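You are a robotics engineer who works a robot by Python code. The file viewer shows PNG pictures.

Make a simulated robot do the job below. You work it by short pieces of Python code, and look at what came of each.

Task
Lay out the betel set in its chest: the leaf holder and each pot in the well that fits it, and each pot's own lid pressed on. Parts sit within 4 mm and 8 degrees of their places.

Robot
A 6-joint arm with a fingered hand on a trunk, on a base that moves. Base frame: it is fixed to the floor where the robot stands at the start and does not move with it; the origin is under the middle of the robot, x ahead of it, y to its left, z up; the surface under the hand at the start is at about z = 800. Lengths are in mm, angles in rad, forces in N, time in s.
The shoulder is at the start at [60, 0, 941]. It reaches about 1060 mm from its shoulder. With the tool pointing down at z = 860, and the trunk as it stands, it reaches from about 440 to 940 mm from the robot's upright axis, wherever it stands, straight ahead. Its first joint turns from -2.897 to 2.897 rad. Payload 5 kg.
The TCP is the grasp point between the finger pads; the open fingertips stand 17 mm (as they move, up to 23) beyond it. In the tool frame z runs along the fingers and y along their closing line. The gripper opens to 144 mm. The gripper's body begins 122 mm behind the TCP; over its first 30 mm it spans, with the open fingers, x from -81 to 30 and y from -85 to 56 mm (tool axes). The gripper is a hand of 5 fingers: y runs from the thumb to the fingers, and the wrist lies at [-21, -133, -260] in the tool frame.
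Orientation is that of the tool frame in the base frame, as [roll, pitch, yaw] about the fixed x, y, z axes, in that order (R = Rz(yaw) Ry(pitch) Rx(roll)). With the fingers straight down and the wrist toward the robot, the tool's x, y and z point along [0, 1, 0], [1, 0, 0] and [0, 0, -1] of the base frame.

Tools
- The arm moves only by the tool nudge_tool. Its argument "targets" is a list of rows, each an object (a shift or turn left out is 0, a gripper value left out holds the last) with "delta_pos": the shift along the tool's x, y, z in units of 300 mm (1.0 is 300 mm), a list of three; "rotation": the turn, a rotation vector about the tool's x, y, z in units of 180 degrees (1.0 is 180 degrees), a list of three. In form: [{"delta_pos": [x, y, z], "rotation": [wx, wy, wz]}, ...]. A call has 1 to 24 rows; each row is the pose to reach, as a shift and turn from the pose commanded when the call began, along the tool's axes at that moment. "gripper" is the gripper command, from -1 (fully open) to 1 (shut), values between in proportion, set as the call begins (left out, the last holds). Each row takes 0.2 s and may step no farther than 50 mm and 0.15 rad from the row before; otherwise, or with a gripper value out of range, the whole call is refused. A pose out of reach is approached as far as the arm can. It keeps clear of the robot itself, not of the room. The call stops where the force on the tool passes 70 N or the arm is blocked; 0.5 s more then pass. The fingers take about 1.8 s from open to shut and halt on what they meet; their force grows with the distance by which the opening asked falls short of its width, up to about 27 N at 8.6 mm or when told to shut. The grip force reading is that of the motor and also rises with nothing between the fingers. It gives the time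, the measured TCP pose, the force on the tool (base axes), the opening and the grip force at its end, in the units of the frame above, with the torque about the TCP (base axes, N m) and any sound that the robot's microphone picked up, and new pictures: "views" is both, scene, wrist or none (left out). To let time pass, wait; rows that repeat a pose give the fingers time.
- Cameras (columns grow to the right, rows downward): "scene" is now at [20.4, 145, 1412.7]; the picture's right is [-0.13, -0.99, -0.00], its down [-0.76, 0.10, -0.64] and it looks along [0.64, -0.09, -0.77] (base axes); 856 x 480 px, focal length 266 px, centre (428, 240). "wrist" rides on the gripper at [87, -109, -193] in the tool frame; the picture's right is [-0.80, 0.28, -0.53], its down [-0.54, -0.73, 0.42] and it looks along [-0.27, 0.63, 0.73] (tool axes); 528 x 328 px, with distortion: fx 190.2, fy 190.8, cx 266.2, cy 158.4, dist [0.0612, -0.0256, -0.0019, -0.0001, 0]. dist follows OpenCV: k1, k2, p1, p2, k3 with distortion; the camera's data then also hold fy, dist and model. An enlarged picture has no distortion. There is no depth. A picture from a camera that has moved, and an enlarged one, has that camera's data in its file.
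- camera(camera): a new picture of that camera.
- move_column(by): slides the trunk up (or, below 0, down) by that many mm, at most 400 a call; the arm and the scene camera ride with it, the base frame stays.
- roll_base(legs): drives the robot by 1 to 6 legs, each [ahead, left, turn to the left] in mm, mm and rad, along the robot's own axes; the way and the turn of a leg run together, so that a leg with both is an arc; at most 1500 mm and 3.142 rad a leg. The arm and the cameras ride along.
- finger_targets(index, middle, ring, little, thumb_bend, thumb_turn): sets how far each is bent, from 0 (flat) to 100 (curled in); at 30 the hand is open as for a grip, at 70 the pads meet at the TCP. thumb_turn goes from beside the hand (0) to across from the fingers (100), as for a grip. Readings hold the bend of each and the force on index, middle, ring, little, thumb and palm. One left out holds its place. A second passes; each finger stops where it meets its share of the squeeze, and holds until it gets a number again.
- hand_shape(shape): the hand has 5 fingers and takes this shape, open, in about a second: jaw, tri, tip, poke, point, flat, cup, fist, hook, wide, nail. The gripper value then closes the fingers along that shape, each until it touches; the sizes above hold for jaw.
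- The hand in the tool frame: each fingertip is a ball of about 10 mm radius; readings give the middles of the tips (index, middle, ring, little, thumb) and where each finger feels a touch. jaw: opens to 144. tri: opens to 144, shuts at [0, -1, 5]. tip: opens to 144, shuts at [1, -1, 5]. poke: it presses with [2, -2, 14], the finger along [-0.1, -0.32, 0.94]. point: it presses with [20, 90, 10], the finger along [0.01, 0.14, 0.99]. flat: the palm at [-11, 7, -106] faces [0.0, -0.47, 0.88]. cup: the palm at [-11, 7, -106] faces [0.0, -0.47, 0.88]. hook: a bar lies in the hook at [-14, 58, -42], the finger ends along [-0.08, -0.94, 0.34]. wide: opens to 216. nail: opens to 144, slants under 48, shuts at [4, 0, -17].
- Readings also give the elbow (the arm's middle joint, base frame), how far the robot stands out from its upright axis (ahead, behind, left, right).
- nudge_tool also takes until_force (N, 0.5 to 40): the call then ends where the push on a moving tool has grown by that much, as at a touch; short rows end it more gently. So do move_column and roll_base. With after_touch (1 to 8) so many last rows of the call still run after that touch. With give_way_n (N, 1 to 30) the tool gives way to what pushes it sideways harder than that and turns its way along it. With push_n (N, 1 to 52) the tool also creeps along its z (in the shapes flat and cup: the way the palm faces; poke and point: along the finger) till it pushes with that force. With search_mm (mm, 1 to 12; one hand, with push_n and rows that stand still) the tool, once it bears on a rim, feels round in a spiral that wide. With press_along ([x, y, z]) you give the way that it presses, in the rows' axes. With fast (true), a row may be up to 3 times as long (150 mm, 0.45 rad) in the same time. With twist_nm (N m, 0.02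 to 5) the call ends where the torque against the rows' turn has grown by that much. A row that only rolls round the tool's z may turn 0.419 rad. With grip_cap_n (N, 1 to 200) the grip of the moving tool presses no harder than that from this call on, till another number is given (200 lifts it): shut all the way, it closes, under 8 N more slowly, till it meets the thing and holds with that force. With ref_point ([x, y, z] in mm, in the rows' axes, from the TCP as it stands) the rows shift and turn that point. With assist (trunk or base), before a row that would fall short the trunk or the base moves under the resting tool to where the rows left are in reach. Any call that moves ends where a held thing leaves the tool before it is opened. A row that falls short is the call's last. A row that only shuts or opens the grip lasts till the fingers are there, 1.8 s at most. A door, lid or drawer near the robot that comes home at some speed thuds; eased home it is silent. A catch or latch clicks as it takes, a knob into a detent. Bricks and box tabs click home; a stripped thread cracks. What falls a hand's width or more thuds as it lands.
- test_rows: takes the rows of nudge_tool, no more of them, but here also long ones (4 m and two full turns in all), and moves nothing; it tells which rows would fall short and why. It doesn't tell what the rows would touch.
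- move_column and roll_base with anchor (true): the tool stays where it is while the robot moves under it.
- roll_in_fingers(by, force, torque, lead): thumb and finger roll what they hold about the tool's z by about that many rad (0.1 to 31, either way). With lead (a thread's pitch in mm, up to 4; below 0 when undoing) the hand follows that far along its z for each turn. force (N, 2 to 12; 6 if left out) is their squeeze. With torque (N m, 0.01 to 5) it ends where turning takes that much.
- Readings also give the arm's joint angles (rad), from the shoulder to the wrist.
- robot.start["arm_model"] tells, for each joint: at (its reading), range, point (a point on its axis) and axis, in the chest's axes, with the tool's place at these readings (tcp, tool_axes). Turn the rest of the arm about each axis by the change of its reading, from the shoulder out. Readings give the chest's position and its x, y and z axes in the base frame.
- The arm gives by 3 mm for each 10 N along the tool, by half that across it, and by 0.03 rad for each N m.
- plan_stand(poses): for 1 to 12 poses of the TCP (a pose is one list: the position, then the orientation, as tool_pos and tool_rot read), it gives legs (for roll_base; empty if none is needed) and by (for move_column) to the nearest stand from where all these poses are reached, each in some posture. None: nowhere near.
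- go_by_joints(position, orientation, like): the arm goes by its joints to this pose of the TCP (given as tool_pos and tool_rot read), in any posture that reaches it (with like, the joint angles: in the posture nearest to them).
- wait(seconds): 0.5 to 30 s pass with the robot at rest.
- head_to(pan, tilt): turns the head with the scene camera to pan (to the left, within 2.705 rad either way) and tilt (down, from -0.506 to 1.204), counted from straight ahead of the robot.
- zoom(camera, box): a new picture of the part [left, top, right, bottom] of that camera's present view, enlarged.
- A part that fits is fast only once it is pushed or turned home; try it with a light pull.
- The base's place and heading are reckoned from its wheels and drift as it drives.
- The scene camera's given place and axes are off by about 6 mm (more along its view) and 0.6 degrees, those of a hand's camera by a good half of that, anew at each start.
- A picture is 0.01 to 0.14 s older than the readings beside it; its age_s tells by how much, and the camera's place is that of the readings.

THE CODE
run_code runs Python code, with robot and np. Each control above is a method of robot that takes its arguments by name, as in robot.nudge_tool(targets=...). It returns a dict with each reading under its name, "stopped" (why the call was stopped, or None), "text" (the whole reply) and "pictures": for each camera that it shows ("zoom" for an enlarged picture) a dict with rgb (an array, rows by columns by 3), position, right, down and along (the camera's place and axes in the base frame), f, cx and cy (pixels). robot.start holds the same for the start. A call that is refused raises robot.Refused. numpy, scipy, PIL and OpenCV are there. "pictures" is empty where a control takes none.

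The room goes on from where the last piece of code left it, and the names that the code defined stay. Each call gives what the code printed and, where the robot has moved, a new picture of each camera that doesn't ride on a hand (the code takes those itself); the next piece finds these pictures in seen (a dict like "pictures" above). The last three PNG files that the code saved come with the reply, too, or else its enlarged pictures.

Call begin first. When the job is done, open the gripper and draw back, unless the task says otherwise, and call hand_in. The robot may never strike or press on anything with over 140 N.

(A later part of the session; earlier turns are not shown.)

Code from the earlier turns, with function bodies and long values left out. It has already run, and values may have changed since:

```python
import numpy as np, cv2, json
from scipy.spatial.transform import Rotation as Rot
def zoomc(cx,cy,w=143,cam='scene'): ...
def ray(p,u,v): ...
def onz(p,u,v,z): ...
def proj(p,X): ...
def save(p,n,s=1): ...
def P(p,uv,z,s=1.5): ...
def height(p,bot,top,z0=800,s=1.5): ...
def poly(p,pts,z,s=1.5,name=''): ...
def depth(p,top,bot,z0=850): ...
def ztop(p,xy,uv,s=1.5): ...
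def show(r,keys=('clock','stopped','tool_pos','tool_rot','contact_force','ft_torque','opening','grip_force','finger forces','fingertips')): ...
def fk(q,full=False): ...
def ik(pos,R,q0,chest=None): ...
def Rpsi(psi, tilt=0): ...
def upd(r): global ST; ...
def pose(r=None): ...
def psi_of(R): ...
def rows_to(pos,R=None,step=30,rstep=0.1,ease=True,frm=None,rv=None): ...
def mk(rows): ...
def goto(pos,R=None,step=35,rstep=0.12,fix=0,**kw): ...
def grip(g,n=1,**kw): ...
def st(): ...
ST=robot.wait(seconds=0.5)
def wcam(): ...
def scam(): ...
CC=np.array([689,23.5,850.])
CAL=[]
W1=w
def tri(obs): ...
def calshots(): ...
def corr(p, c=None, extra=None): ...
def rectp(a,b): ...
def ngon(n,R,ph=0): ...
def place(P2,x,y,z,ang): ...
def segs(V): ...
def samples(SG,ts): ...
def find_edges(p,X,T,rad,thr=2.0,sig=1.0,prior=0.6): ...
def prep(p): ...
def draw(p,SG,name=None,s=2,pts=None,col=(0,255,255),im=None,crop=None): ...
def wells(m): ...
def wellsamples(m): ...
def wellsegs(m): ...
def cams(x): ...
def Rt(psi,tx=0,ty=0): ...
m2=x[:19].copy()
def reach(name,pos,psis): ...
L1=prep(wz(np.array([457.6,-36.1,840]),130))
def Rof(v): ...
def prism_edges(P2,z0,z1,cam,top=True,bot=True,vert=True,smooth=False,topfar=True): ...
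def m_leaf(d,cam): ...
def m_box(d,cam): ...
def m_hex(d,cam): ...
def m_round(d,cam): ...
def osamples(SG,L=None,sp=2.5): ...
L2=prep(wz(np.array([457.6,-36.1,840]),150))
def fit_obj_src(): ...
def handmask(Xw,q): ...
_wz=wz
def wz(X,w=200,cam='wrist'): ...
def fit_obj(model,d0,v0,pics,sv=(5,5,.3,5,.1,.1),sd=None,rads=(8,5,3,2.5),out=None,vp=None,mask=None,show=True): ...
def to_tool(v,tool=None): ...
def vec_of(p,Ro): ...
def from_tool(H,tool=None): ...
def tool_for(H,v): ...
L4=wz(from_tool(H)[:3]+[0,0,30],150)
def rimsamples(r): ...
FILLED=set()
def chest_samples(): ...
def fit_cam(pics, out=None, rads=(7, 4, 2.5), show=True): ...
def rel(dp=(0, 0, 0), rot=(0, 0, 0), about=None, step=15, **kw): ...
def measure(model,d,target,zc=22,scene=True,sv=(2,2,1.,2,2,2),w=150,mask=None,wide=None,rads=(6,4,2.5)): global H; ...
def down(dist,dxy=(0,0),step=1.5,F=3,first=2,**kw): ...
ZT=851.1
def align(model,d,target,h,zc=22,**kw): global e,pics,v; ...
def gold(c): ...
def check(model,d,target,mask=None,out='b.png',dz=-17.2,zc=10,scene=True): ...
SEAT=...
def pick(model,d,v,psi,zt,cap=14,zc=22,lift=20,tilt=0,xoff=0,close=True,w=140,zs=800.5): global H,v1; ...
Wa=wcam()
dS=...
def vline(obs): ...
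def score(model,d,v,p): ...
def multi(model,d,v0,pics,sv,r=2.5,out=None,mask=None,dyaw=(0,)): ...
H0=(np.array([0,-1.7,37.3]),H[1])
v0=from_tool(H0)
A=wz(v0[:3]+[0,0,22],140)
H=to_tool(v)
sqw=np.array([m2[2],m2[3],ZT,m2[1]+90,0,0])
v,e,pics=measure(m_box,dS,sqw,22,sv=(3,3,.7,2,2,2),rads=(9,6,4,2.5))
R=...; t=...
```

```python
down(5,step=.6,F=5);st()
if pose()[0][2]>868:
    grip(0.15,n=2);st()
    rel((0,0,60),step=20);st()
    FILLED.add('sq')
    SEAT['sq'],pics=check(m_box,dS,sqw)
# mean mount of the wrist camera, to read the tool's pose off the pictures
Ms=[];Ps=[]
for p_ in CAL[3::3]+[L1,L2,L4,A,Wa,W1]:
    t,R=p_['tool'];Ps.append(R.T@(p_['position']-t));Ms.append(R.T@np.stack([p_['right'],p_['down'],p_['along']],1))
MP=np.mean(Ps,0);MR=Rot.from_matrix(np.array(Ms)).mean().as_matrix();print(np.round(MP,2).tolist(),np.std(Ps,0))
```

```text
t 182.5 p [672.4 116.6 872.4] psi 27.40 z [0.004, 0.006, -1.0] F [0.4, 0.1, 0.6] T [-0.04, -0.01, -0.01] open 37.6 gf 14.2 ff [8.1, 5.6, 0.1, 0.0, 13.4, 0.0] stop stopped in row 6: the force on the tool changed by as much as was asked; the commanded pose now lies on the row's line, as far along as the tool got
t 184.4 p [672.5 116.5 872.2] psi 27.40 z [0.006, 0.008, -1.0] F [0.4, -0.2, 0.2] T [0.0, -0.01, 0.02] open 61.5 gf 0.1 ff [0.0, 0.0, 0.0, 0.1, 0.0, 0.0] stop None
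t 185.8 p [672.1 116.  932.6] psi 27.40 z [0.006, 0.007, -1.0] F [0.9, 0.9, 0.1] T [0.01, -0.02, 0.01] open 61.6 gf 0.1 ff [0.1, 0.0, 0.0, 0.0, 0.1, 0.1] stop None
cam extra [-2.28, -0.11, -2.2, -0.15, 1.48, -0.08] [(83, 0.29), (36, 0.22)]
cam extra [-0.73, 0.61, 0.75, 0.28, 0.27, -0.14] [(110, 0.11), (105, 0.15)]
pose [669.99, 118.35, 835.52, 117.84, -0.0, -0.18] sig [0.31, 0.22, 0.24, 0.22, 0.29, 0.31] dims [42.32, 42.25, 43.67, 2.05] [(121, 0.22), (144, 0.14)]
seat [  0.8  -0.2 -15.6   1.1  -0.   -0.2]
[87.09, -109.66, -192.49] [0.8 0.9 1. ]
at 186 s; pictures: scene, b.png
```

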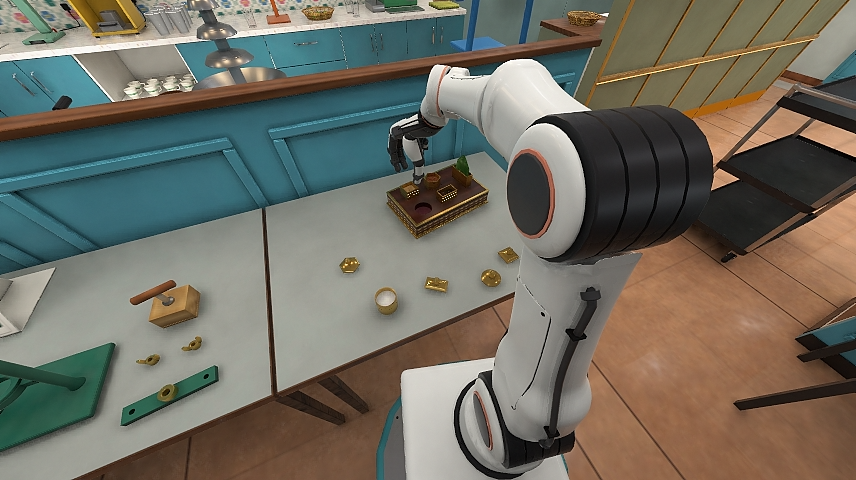

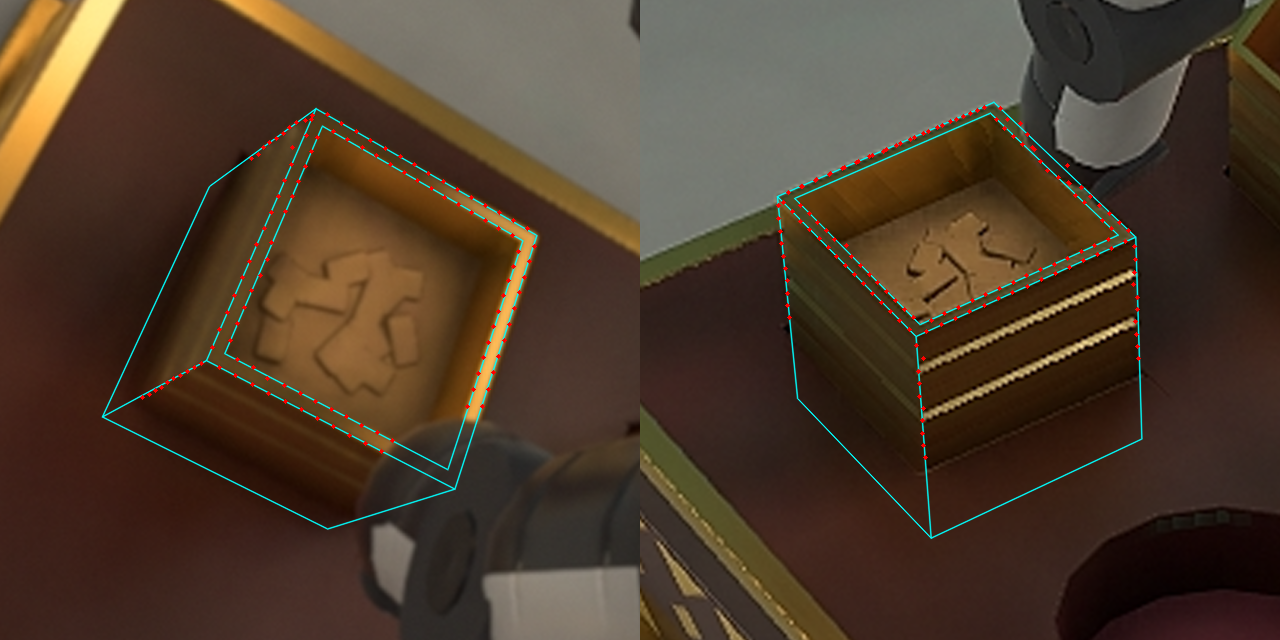

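```python
def camtool(p):
    M=np.stack([p['right'],p['down'],p['along']],1).astype(float);U,_,Vt=np.linalg.svd(M);R=U@Vt@MR.T
    return np.array(p['position'])-R@MP,R
def wz(X,w=200,cam='wrist'):
    z=_wz(np.array(X,float),w,cam);z['tips']=ST['fingertips']
    if cam=='wrist': z['tool']=camtool(z)
    return prep(z)
def truetool(A):
    t,R=A['tool'];ex=A.get('extra',np.zeros(6));return t+ex[3:],Rot.from_rotvec(ex[:3]).as_matrix()@R
def measure(model,d,target,zc=22,scene=True,sv=(2,2,1.,2,2,2),w=150,mask=None,wide=None,rads=(6,4,2.5)):
    global H
    c=from_tool(H)[:3]+[0,0,zc]
    A=wz(c,w);B=wz(CC if wide is None else wide,330);fit_cam([B,A]);pics=[A]
    if scene:
        C=wz(c,143,'scene');D=wz(CC,143,'scene');fit_cam([D,C]);pics.append(C)
    v,_=fit_obj(model,d,from_tool(H,truetool(A)),pics,sv=sv,out='b.png',mask=mask,rads=rads)
    H=to_tool(v,truetool(A))
    e=v-target;e[3]=(e[3]+180)%360-180;print('ERR',np.round(e,2).tolist(),'H',np.round(H[0],2).tolist())
    return v,e,pics
def pick(model,d,v,psi,zt,cap=14,zc=22,lift=20,tilt=0,xoff=0,close=True,w=140,zs=801.5,syaw=2,tol=.9):
    global H,v1
    R=Rpsi(psi,tilt);tips=np.array(ST['fingertips']);ym=(tips[0,1]+tips[4,1])/2
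    t=np.r_[v[:2],zt]-np.r_[(R[:,1]*ym+R[:,0]*xoff)[:2],0]
    r=goto(t+[0,0,10],R,step=15,until_force=4)
    if r['stopped']: st();return False
    v1=np.array(v);v1[2]=zs
    for k in range(3):
        A=wz(v1[:3]+[0,0,zc],w);v1,_=fit_obj(model,d,v1,[A],sv=(3,3,.2,syaw,.1,.1),vp=np.r_[v1[:2],zs,v1[3],0,0],out='c.png')
        p,Rn=A['tool'];t=np.r_[v1[:2],zt]-np.r_[(Rn[:,1]*ym+Rn[:,0]*xoff)[:2],0];dp=t-p;print('offset',dp)
        if k and np.linalg.norm(dp[:2])<tol and abs(dp[2])<1.2: break
        if k==2: break
        r=rel(dp*[.85,.85,.7] if k else dp,np.degrees(Rot.from_matrix(R@Rn.T).as_rotvec())*.7,step=6,until_force=4)
        if r['stopped']: st();return False
    st();H=to_tool(v1,A['tool'])
    if not close: return True
    grip(1,grip_cap_n=4);grip(1,n=3);st();grip(1,n=3,grip_cap_n=cap);st();print(ST['fingertips'])
    rel((0,0,lift),step=8);st()
    A=wz(from_tool(H)[:3]+[0,0,zc],w);v2=multi(model,d,from_tool(H,A['tool']),[A],sv=(2,2,.3,min(3,syaw*1.5),3,3),out='a.png');H=to_tool(v2,A['tool']);print('H',H[0])
    return True
p,R=pose();goto((p[0],p[1],960),R)
goto((450,200,950),Rpsi(85),gripper=-0.05)
goto((321.9,204.5,885),Rpsi(85),step=25);st();print(ST['joint angles'],ST['chest position'])
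A=wz((321.9,204.5,822),130)
vO=multi(m_round,[25.6,43.7,2.05],np.array([321,204.5,801.5,0,0,0]),[A],(4,4,.3,.01,.1,.1))
vO,dO=fit_obj(m_round,[25.6,43.7,2.05],vO,[A],sv=(3,3,.3,.01,.1,.1),sd=[.5,.2,.1],out='a.png',rads=(4,3,2.5))
```

```text
t 192.2 p [323.1 202.9 883.2] psi 85.21 z [0.004, 0.0, -1.0] F [-0.1, -0.6, 0.3] T [-0.01, -0.01, -0.01] open 73.0 gf 0.0 ff [0.0, 0.0, 0.0, 0.0, 0.0, 0.1] stop None
[-0.241, -0.424, 0.0, 2.421, 0.387, 1.22, -1.929] [-0.1, 0.7, 940.9]
[81, 81, 81, 80, 44, 35, 31, 29, 29]
pose [323.36, 203.41, 800.96, 0.0, -0.0, 0.02] sig [0.13, 0.14, 0.26, 0.01, 0.09, 0.09] dims [25.6, 43.7, 2.05] [(137, 0.52)]
pose [323.34, 203.36, 800.93, 0.0, 0.01, 0.01] sig [0.16, 0.16, 0.3, 0.01, 0.09, 0.09] dims [25.38, 43.65, 1.98] [(139, 0.23)]
at 192 s; pictures: scene, a.png
```

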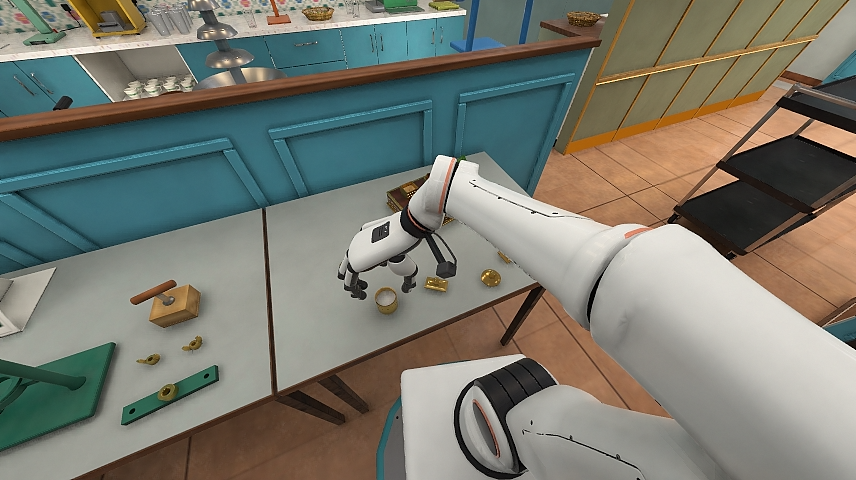

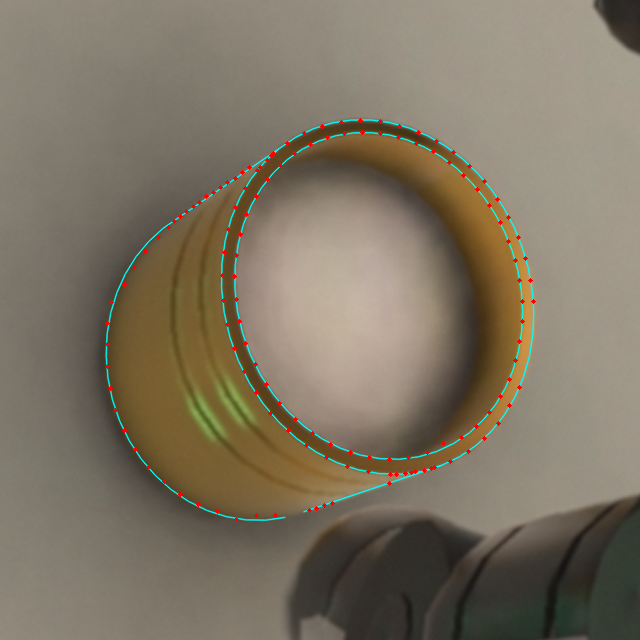

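```python
pick(m_round,dO,vO,85,838.5,zs=801.2,syaw=.01)
```

```text
pose [323.06, 203.09, 801.13, 0.0, -0.0, 0.02] sig [0.12, 0.12, 0.19, 0.01, 0.09, 0.09] dims [25.38, 43.65, 1.98] [(106, 0.3)]
offset [  2.8   1.1 -10.3]
pose [324.03, 202.7, 801.06, 0.0, 0.01, 0.01] sig [0.12, 0.12, 0.19, 0.01, 0.09, 0.09] dims [25.38, 43.65, 1.98] [(105, 0.36)]
offset [-0.7 -0.7 -0.3]
pose [323.72, 204.25, 801.26, 0.0, -0.01, 0.0] sig [0.12, 0.12, 0.18, 0.01, 0.09, 0.09] dims [25.38, 43.65, 1.98] [(104, 0.21)]
offset [ 0.7  0.3 -1.4]
t 195.8 p [323.6 203.9 840.5] psi 84.87 z [-0.002, -0.003, -1.0] F [0.6, 0.4, 0.9] T [-0.02, 0.0, -0.04] open 73.0 gf 0.0 ff [0.0, 0.0, 0.1, 0.0, 0.0, 0.0] stop None
t 198.2 p [323.6 203.4 840.2] psi 84.87 z [-0.002, -0.003, -1.0] F [0.6, 0.4, 0.5] T [-0.06, 0.0, 0.01] open 44.0 gf 4.1 ff [2.1, 1.2, 0.0, 0.1, 3.5, 0.0] stop None
t 199.1 p [323.8 204.3 840.2] psi 84.87 z [-0.0, 0.008, -1.0] F [-0.3, 0.1, 0.2] T [0.05, 0.02, -0.04] open 41.1 gf 14.1 ff [7.0, 6.5, 0.0, 0.1, 13.1, 0.0] stop None
[[13.2, 29.0, 5.8], [-11.9, 29.2, 5.2], [-35.7, -6.3, -91.5], [-53.6, -8.8, -99.1], [0.7, -34.9, 4.1]]
t 200.4 p [326.3 204.1 858.5] psi 84.87 z [-0.0, 0.008, -1.0] F [-2.0, -1.6, -1.4] T [0.01, -0.03, -0.02] open 40.9 gf 13.2 ff [6.7, 6.2, 0.0, 0.0, 13.0, 0.0] stop None
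[65, 65, 65, 65, 47, 46, 35, 33, 31]
pose [323.69, 204.0, 821.93, -0.06, 0.01, 0.32] sig [0.19, 0.25, 0.27, 0.01, 0.28, 0.24] dims [25.38, 43.65, 1.98] [(89, 0.27)]
H [ 0.1 -2.5 38.5]
at 200 s; pictures: scene, c.png, a.png
```

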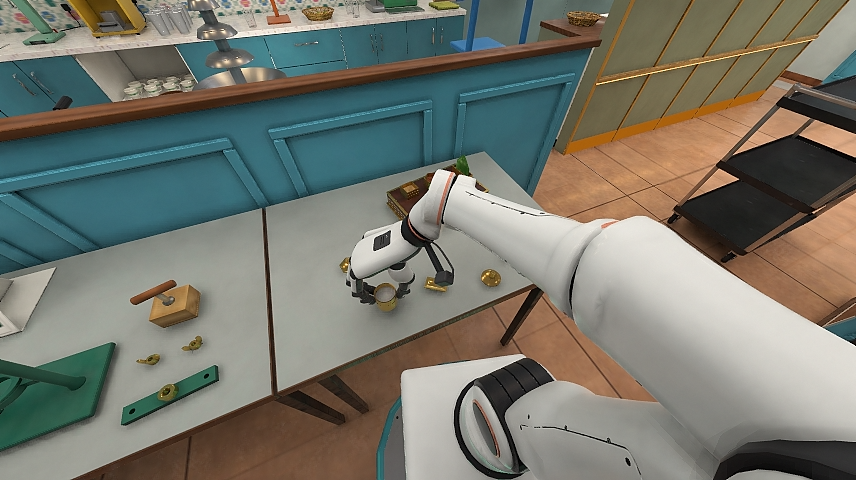

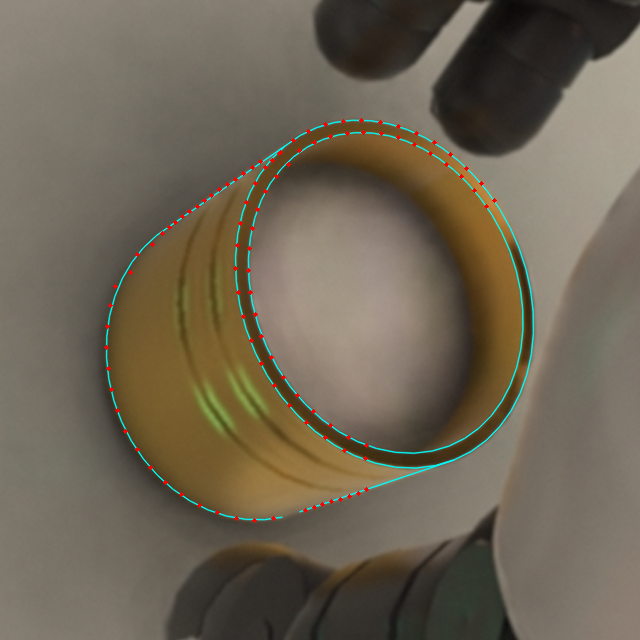

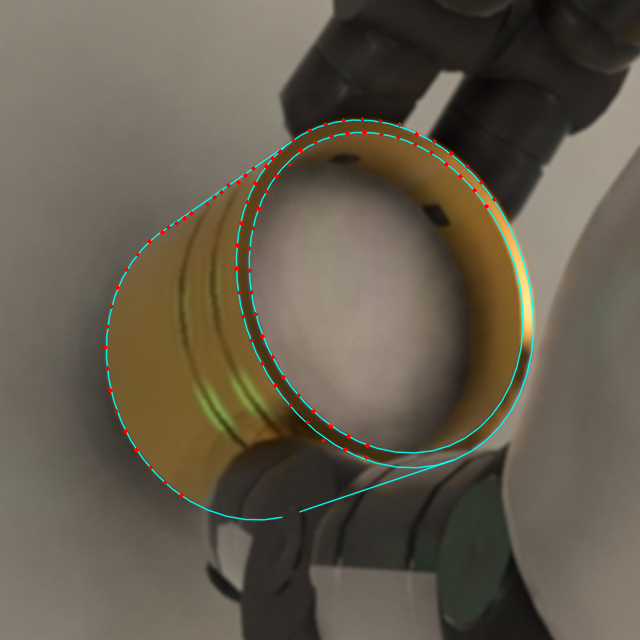

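```python
roundw=np.array([m2[16],m2[17],ZT,-12,0,0])
p,R=pose();goto((p[0]+25,p[1],950),R,step=25)
t,R=tool_for(H,roundw+[0,0,65,0,0,0]);print(t,psi_of(R))
goto(t,R,step=30,rstep=.1);st()
t,R=tool_for(H,roundw+[0,0,12,0,0,0]);goto(t,R,step=15,until_force=3);st()
v,e,pics=measure(m_round,dO,roundw,22,sv=(3,3,.7,.01,2,2),rads=(8,6,4,2.5))
save(pics[1],'a.png',1.5)
```

```text
SHORT [349.4 205.3 952.4] [351.3 204.1 950. ] clock: 202.0
tool_pos: [349.4, 205.3, 952.4]
tool_rot: [3.134, -0.001, 3.052]
contact_force: [0.3, 0.0, -1.6]
ft_torque: [-0.01, -0.02, -0.03]
opening: 41.0
grip_force: 14.6
shape: tri
bend: [59.0, 60.0, 100.0, 100.0, 57.0, 100.0]
finger forces: [7.0, 6.3, 0.0, 0.0, 13.1, 0.0]
fingertips: [[13.2, 29
[600.   85.4 954.7] 72.95134386729276
t 205.7 p [600.1  85.8 954.9] psi 73.18 z [0.009, 0.003, -1.0] F [0.4, 0.0, -1.2] T [0.01, 0.0, -0.01] open 39.7 gf 14.0 ff [7.2, 6.6, 0.0, 0.1, 13.7, 0.1] stop None
t 208.3 p [599.8  86.1 900.7] psi 73.07 z [0.007, 0.003, -1.0] F [-0.7, -0.3, -2.6] T [0.0, 0.02, -0.02] open 39.2 gf 13.4 ff [7.7, 7.1, 0.0, 0.0, 13.3, 0.0] stop None
cam extra [0.4, 1.78, -1.2, -1.65, 0.69, -0.36] [(51, 0.16), (34, 0.6)]
cam extra [-1.44, -0.43, 0.38, 0.49, 0.19, -0.5] [(94, 0.17), (94, 0.16)]
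pose [599.05, 85.08, 862.55, -11.88, -0.27, -0.51] sig [0.17, 0.14, 0.16, 0.01, 0.21, 0.2] dims [25.38, 43.65, 1.98] [(94, 0.36), (147, 0.31)]
ERR [-0.29, 1.83, 11.45, 0.12, -0.27, -0.51] H [-0.32, -1.64, 39.79]
at 208 s; pictures: scene, b.png, a.png
```

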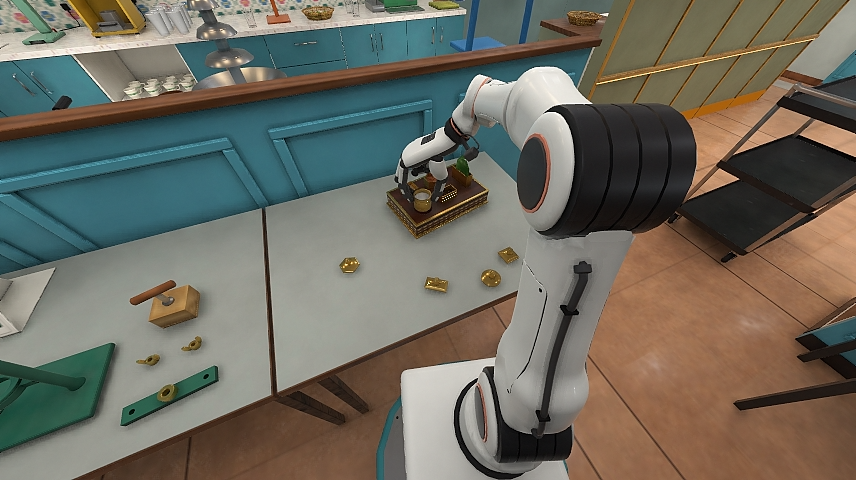

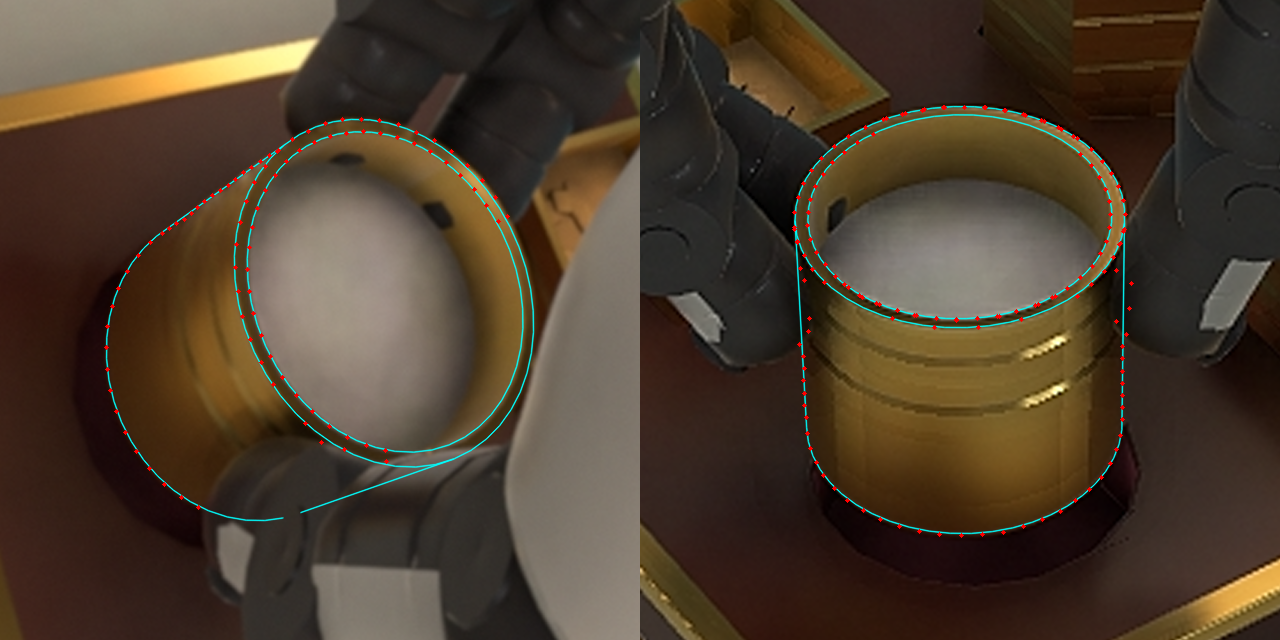

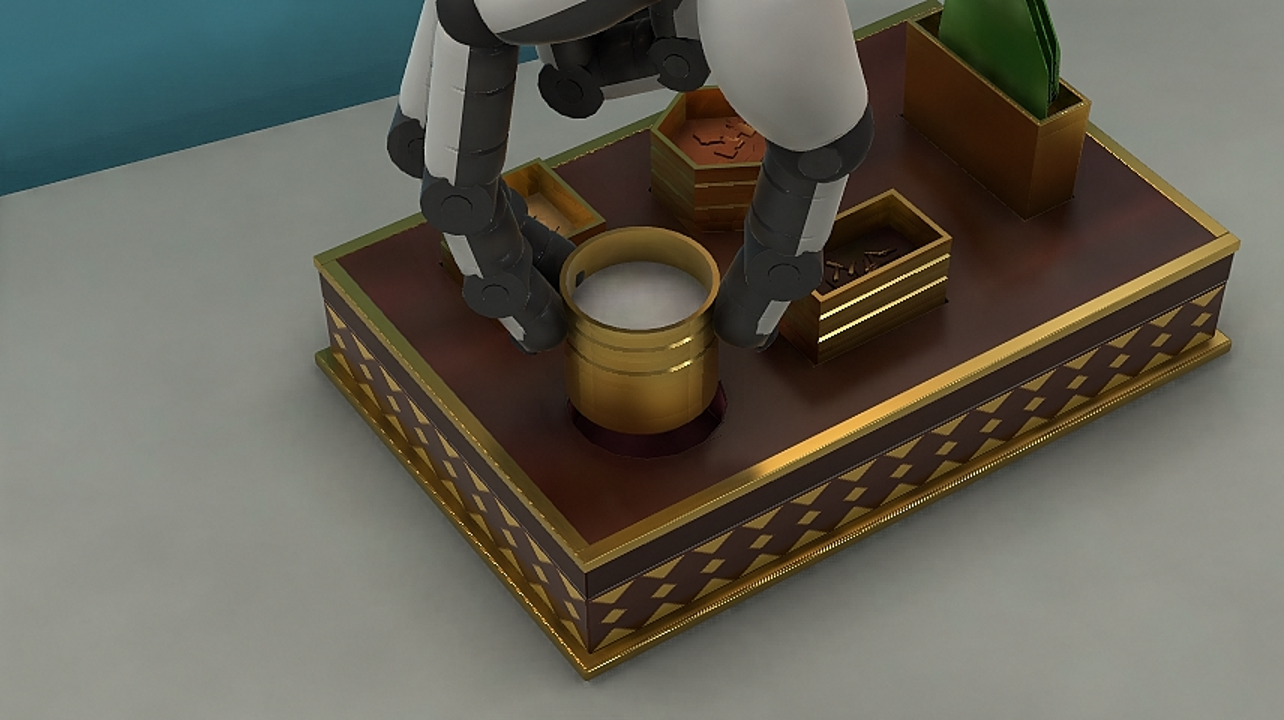

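```python
e[3]=0
align(m_round,dO,roundw,4,sv=(2,2,.7,.01,2,2));e[3]=0
if np.hypot(e[0],e[1])>0.9: align(m_round,dO,roundw,3,sv=(2,2,.7,.01,2,2))
if np.hypot(e[0],e[1])<1.1:
    down(25,(-e[0]*.8,-e[1]*.8));st();print(from_tool(H)-roundw)
```

```text
t 209.1 p [601.6  83.5 893.6] psi 73.06 z [-0.004, 0.006, -1.0] F [-0.3, 0.2, -1.8] T [0.01, -0.03, 0.0] open 39.2 gf 13.7 ff [7.5, 7.1, 0.1, 0.1, 13.3, 0.0] stop None
cam extra [0.05, 0.57, 0.03, -0.59, 1.88, 0.48] [(49, 0.17), (33, 0.44)]
cam extra [-1.55, -0.48, 0.54, 0.57, 0.21, -0.57] [(92, 0.21), (91, 0.21)]
pose [598.74, 83.42, 855.86, -11.9, -0.14, -0.02] sig [0.16, 0.15, 0.15, 0.01, 0.21, 0.19] dims [25.38, 43.65, 1.98] [(92, 0.31), (144, 0.24)]
ERR [-0.6, 0.17, 4.76, 0.1, -0.14, -0.02] H [-0.25, -1.73, 39.31]
t 212.8 p [601.2  83.2 875.3] psi 73.06 z [-0.002, 0.006, -1.0] F [-0.4, -0.1, -0.1] T [0.02, 0.02, 0.02] open 39.3 gf 13.9 ff [8.0, 5.7, 0.0, 0.0, 13.7, 0.1] stop stopped in row 16: the force on the tool changed by as much as was asked; the commanded pose now lies on the row's line, as far along as the tool got
[  1.5  -1.6 -15.1   0.1  -0.   -0.1]
at 213 s; pictures: scene, b.png
```

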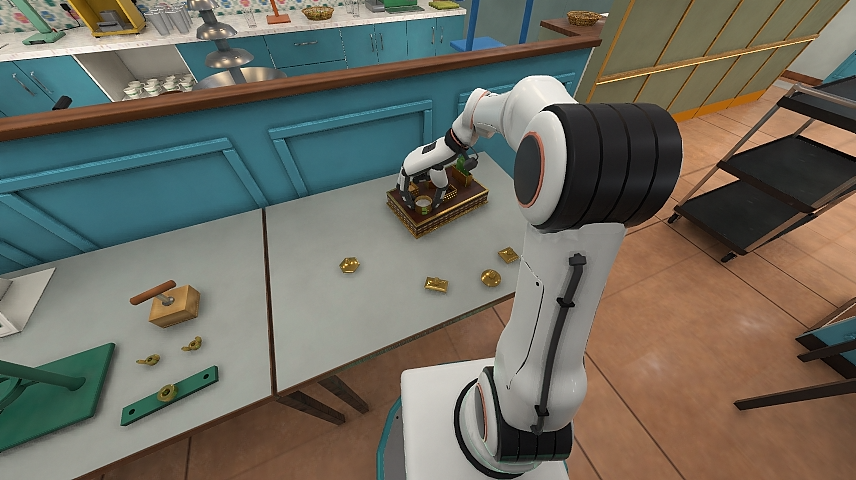

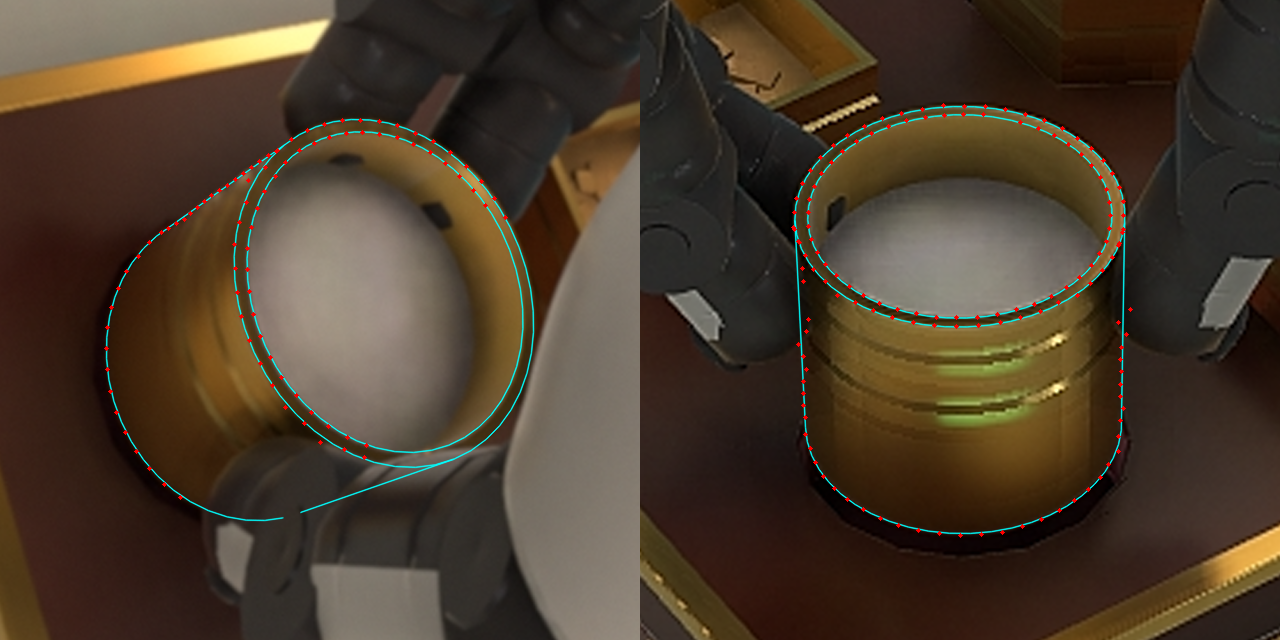

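```python
down(5,step=.6,F=5);st()
if pose()[0][2]>870:
    grip(0.08,n=2);st()
    rel((0,0,65),step=20);st()
    FILLED.add('round')
    SEAT['round'],pics=check(m_round,dO,roundw)
    save(pics[1],'a.png',1.5)
```

```text
t 214.9 p [600.7  83.5 875. ] psi 73.18 z [-0.011, 0.007, -1.0] F [0.0, 0.3, 0.7] T [0.02, -0.03, 0.01] open 39.3 gf 13.8 ff [7.6, 7.0, 0.0, 0.1, 13.6, 0.0] stop stopped in row 8: the force on the tool changed by as much as was asked; the commanded pose now lies on the row's line, as far along as the tool got
t 216.7 p [600.7  83.3 875. ] psi 73.18 z [-0.012, 0.006, -1.0] F [-1.1, 0.6, -0.4] T [-0.03, -0.01, -0.02] open 65.1 gf 0.0 ff [0.1, 0.0, 0.1, 0.0, 0.0, 0.0] stop None
t 218.2 p [601.8  83.6 939.5] psi 73.18 z [-0.012, 0.006, -1.0] F [0.4, 0.8, 0.7] T [-0.01, 0.0, 0.03] open 65.5 gf 0.2 ff [0.0, 0.0, 0.0, 0.1, 0.0, 0.0] stop None
cam extra [1.01, 1.51, -1.27, -2.18, 1.59, 0.32] [(41, 0.26), (26, 0.25)]
cam extra [-0.72, 0.13, 0.33, 0.42, 0.23, -0.18] [(73, 0.07), (72, 0.09)]
pose [599.35, 83.44, 835.92, -12.07, 0.11, -0.19] sig [0.26, 0.24, 0.19, 1.93, 0.32, 0.3] dims [25.38, 43.65, 1.98] [(99, 0.21), (116, 0.11)]
seat [  0.    0.2 -15.2  -0.1   0.1  -0.2]
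at 218 s; pictures: scene, b.png, a.png
```

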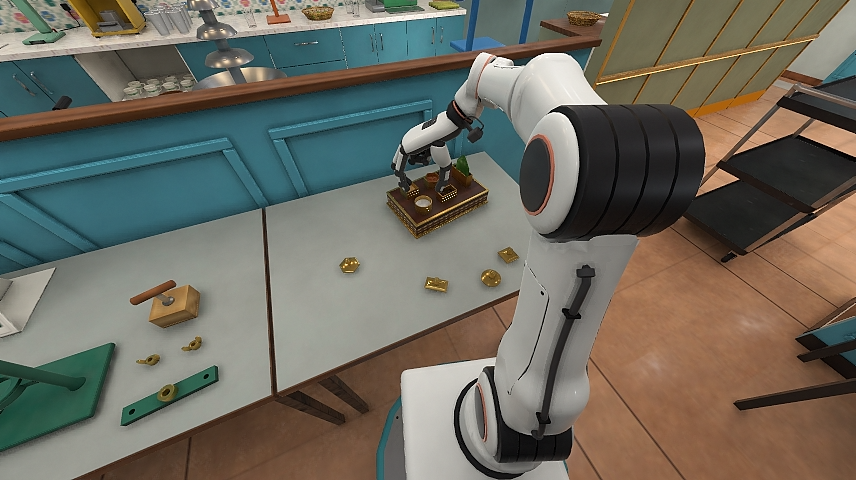

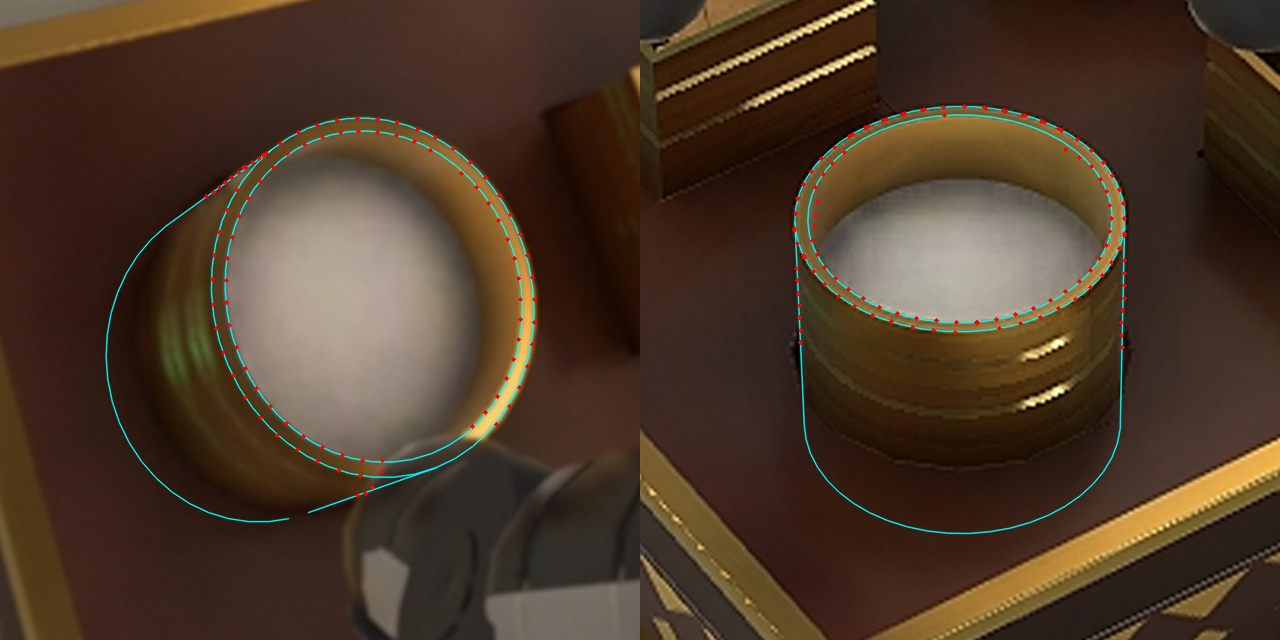

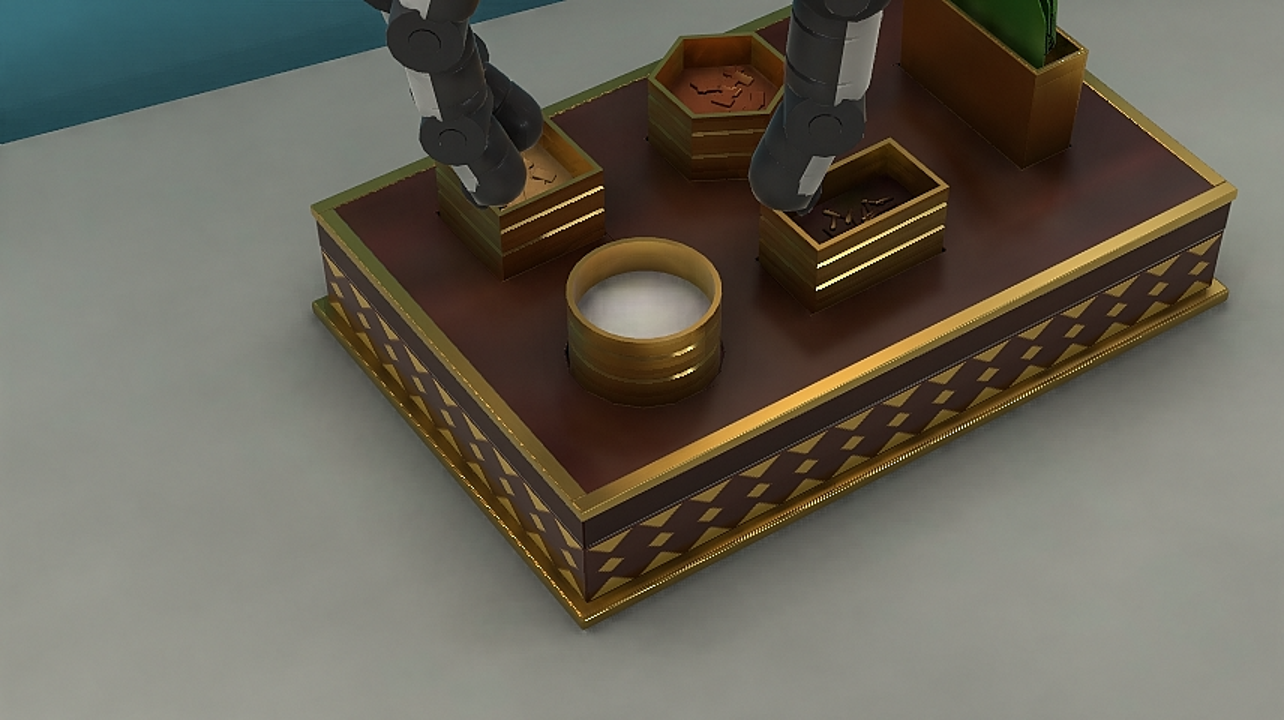

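```python
upd(robot.hand_shape(shape='tip'))
goto((520,100,950),Rpsi(80),gripper=0.45)
R=Rpsi(88,25);q2,er=ik(np.array([480,130,890.]),R,ST['joint angles']);print(np.round(q2,2).tolist(),er)
goto((480,130,890),R);st()
LH1=wz((451,303,815),88);save(LH1,'a.png',2)
LHs=wz((451,303,815),60,'scene');save(LHs,'b.png',1.2)
```

```text
[0.23, 0.16, 0.0, 2.06, 0.54, 1.71, -2.75] 2.3901489173051253e-12
t 222.9 p [481.4 129.9 887.6] psi 88.34 z [0.021, 0.416, -0.909] F [0.7, 0.1, -0.8] T [0.0, -0.01, 0.0] open 42.0 gf 0.1 ff [0.0, 0.0, 0.0, 0.0, 0.0, 0.0] stop None
at 223 s; pictures: scene, a.png, b.png
```

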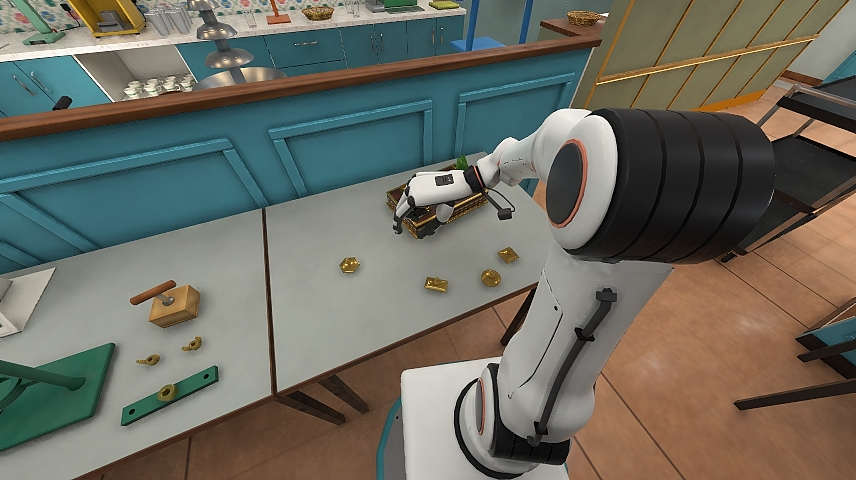

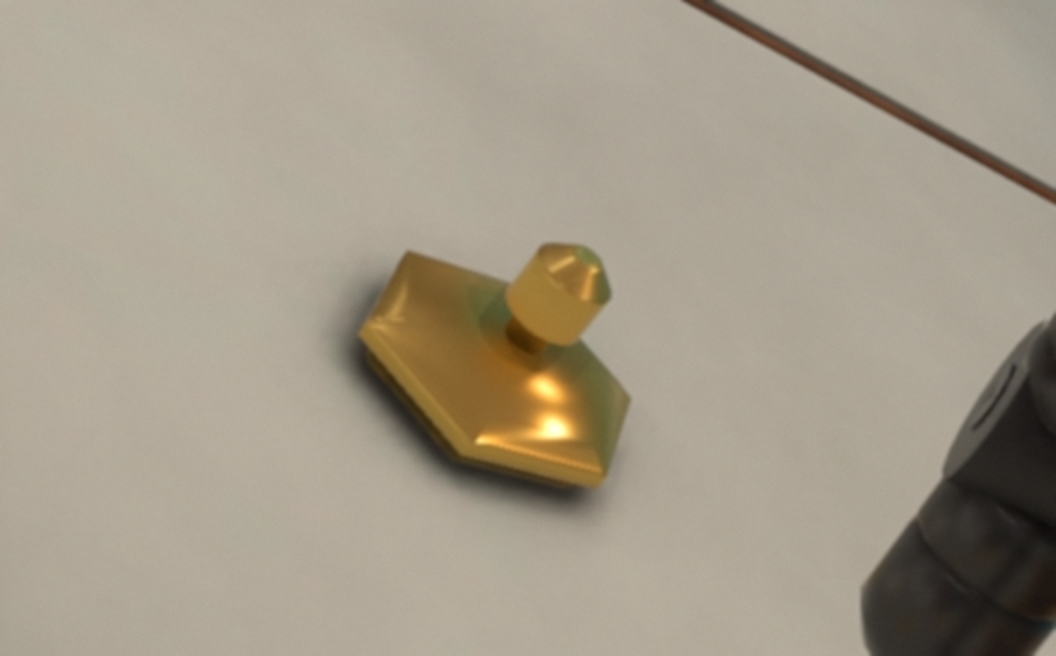

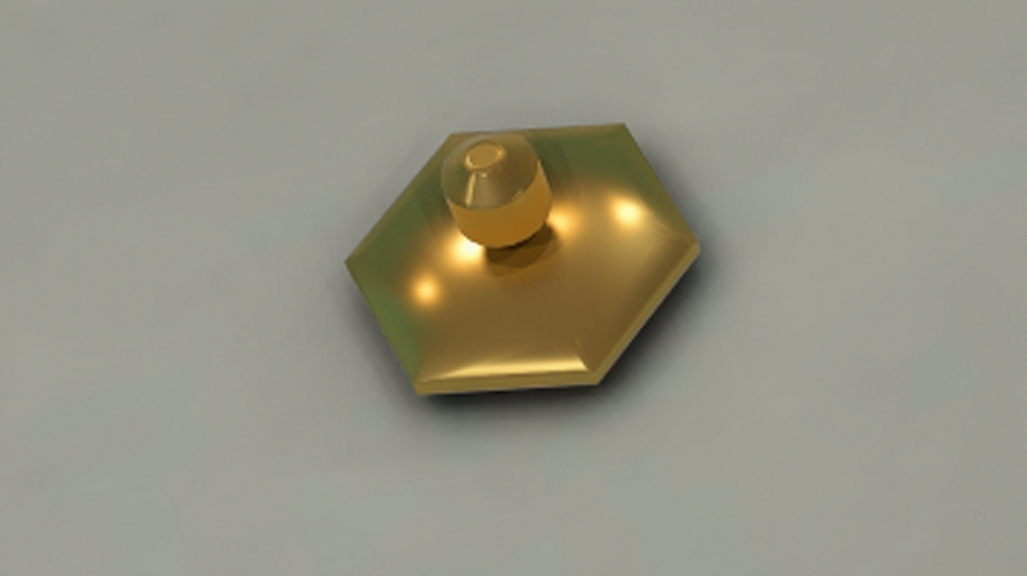

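```python
def knob_edges(d,cam):
    r,z0,z1,rt,zt=d
    E=prism_edges(ngon(20,r),z0,z1,cam,smooth=True,topfar=False)
    return E+[(np.r_[a,zt],np.r_[b,zt]) for a,b in segs(ngon(8,rt))]
def flange(P2,z0,z1,cam):
    n=len(P2);out=[]
    for i in range(n):
        a,b=P2[i],P2[(i+1)%n];nn=np.array([b[1]-a[1],a[0]-b[0]]);nn/=np.linalg.norm(nn)
        z=z0 if nn@(cam[:2]-a)>0 else z1
        out.append((np.r_[a,z],np.r_[b,z]))
    return out
def l_hex(d,cam): return flange(ngon(6,d[0]),d[1],d[2],cam)+knob_edges(d[3:8],cam)
def l_round(d,cam): return flange(ngon(48,d[0]),d[1],d[2],cam)+knob_edges(d[3:8],cam)
def l_box(d,cam): return flange(rectp(d[0],d[1]),d[2],d[3],cam)+knob_edges(d[4:9],cam)
def gold(c): return (c[...,0]>1.3*c[...,2])&(c[...,0]>c[...,1]*0.8)&(c[...,1]>1.25*c[...,2])&(c[...,0]>22)
q1=corr(LH1);q2=corr(LHs)
for a,b in [((585,255),(482,157)),((631,399),(346,263)),((408,250),(625,123)),((360,336),(700,252))]:
    print(tri([(q1,a[0]/2,a[1]/2),(q2,b[0]/1.2,b[1]/1.2)]))
Xk,_=tri([(q1,585/2,255/2),(q2,482/1.2,157/1.2)])
for uv in [(548,332),(566,296),(528,340)]: print(ztop(q1,Xk[:2],uv,2))
```

```text
(array([452.6, 305.2, 831.1]), array([0.5, 0.5]))
(array([478. , 341.4, 785.2]), array([7.7, 7.7]))
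(array([433.6, 275.8, 840.4]), array([13.4, 13.4]))
(array([430.3, 270.7, 820.4]), array([6.8, 6.8]))
[455.3 304.6 814.4]
[453.9 304.9 822.2]
[453.5 305.  810.7]
at 223 s; pictures: none, as the robot has not moved
```

```python
d0=[27.8,4,6.5,7.5,16,25,2.5,30]
va=multi(l_hex,d0,np.array([452.6,305.2,801,27,0,0]),[LH1],(3,3,.3,2,.1,.1),r=2)
va,dHL=fit_obj(l_hex,d0,va,[LH1],sv=(3,3,.1,2,.1,.1),sd=[.5,.3,1.5,1,2,2,.5,2],out='a.png',rads=(6,4,3,2.5))
vb,dHL2=fit_obj(l_hex,dHL,va,[LHs],sv=(3,3,.1,2,.1,.1),sd=[.5,.3,1.5,1,2,2,.5,2],out='b.png',rads=(20,12,8,6,4))
```

```text
[36, 36, 36, 36, 36, 36, 36, 36, 36]
pose [452.47, 304.84, 800.99, 26.97, 0.01, 0.02] sig [0.14, 0.5, 0.29, 0.83, 0.1, 0.1] dims [27.8, 4.0, 6.5, 7.5, 16.0, 25.0, 2.5, 30.0] [(67, 0.45)]
pose [452.63, 304.75, 800.99, 26.98, -0.0, 0.01] sig [0.14, 0.57, 0.1, 0.71, 0.1, 0.1] dims [27.91, 4.1, 3.78, 7.46, 15.71, 25.96, 2.59, 30.25] [(81, 0.3)]
pose [451.25, 304.4, 800.99, 26.65, 0.0, 0.0] sig [0.28, 0.12, 0.1, 0.49, 0.1, 0.1] dims [27.88, 3.81, 6.54, 7.47, 18.54, 28.54, 2.8, 32.23] [(85, 0.68)]
at 223 s; pictures: a.png, b.png
```

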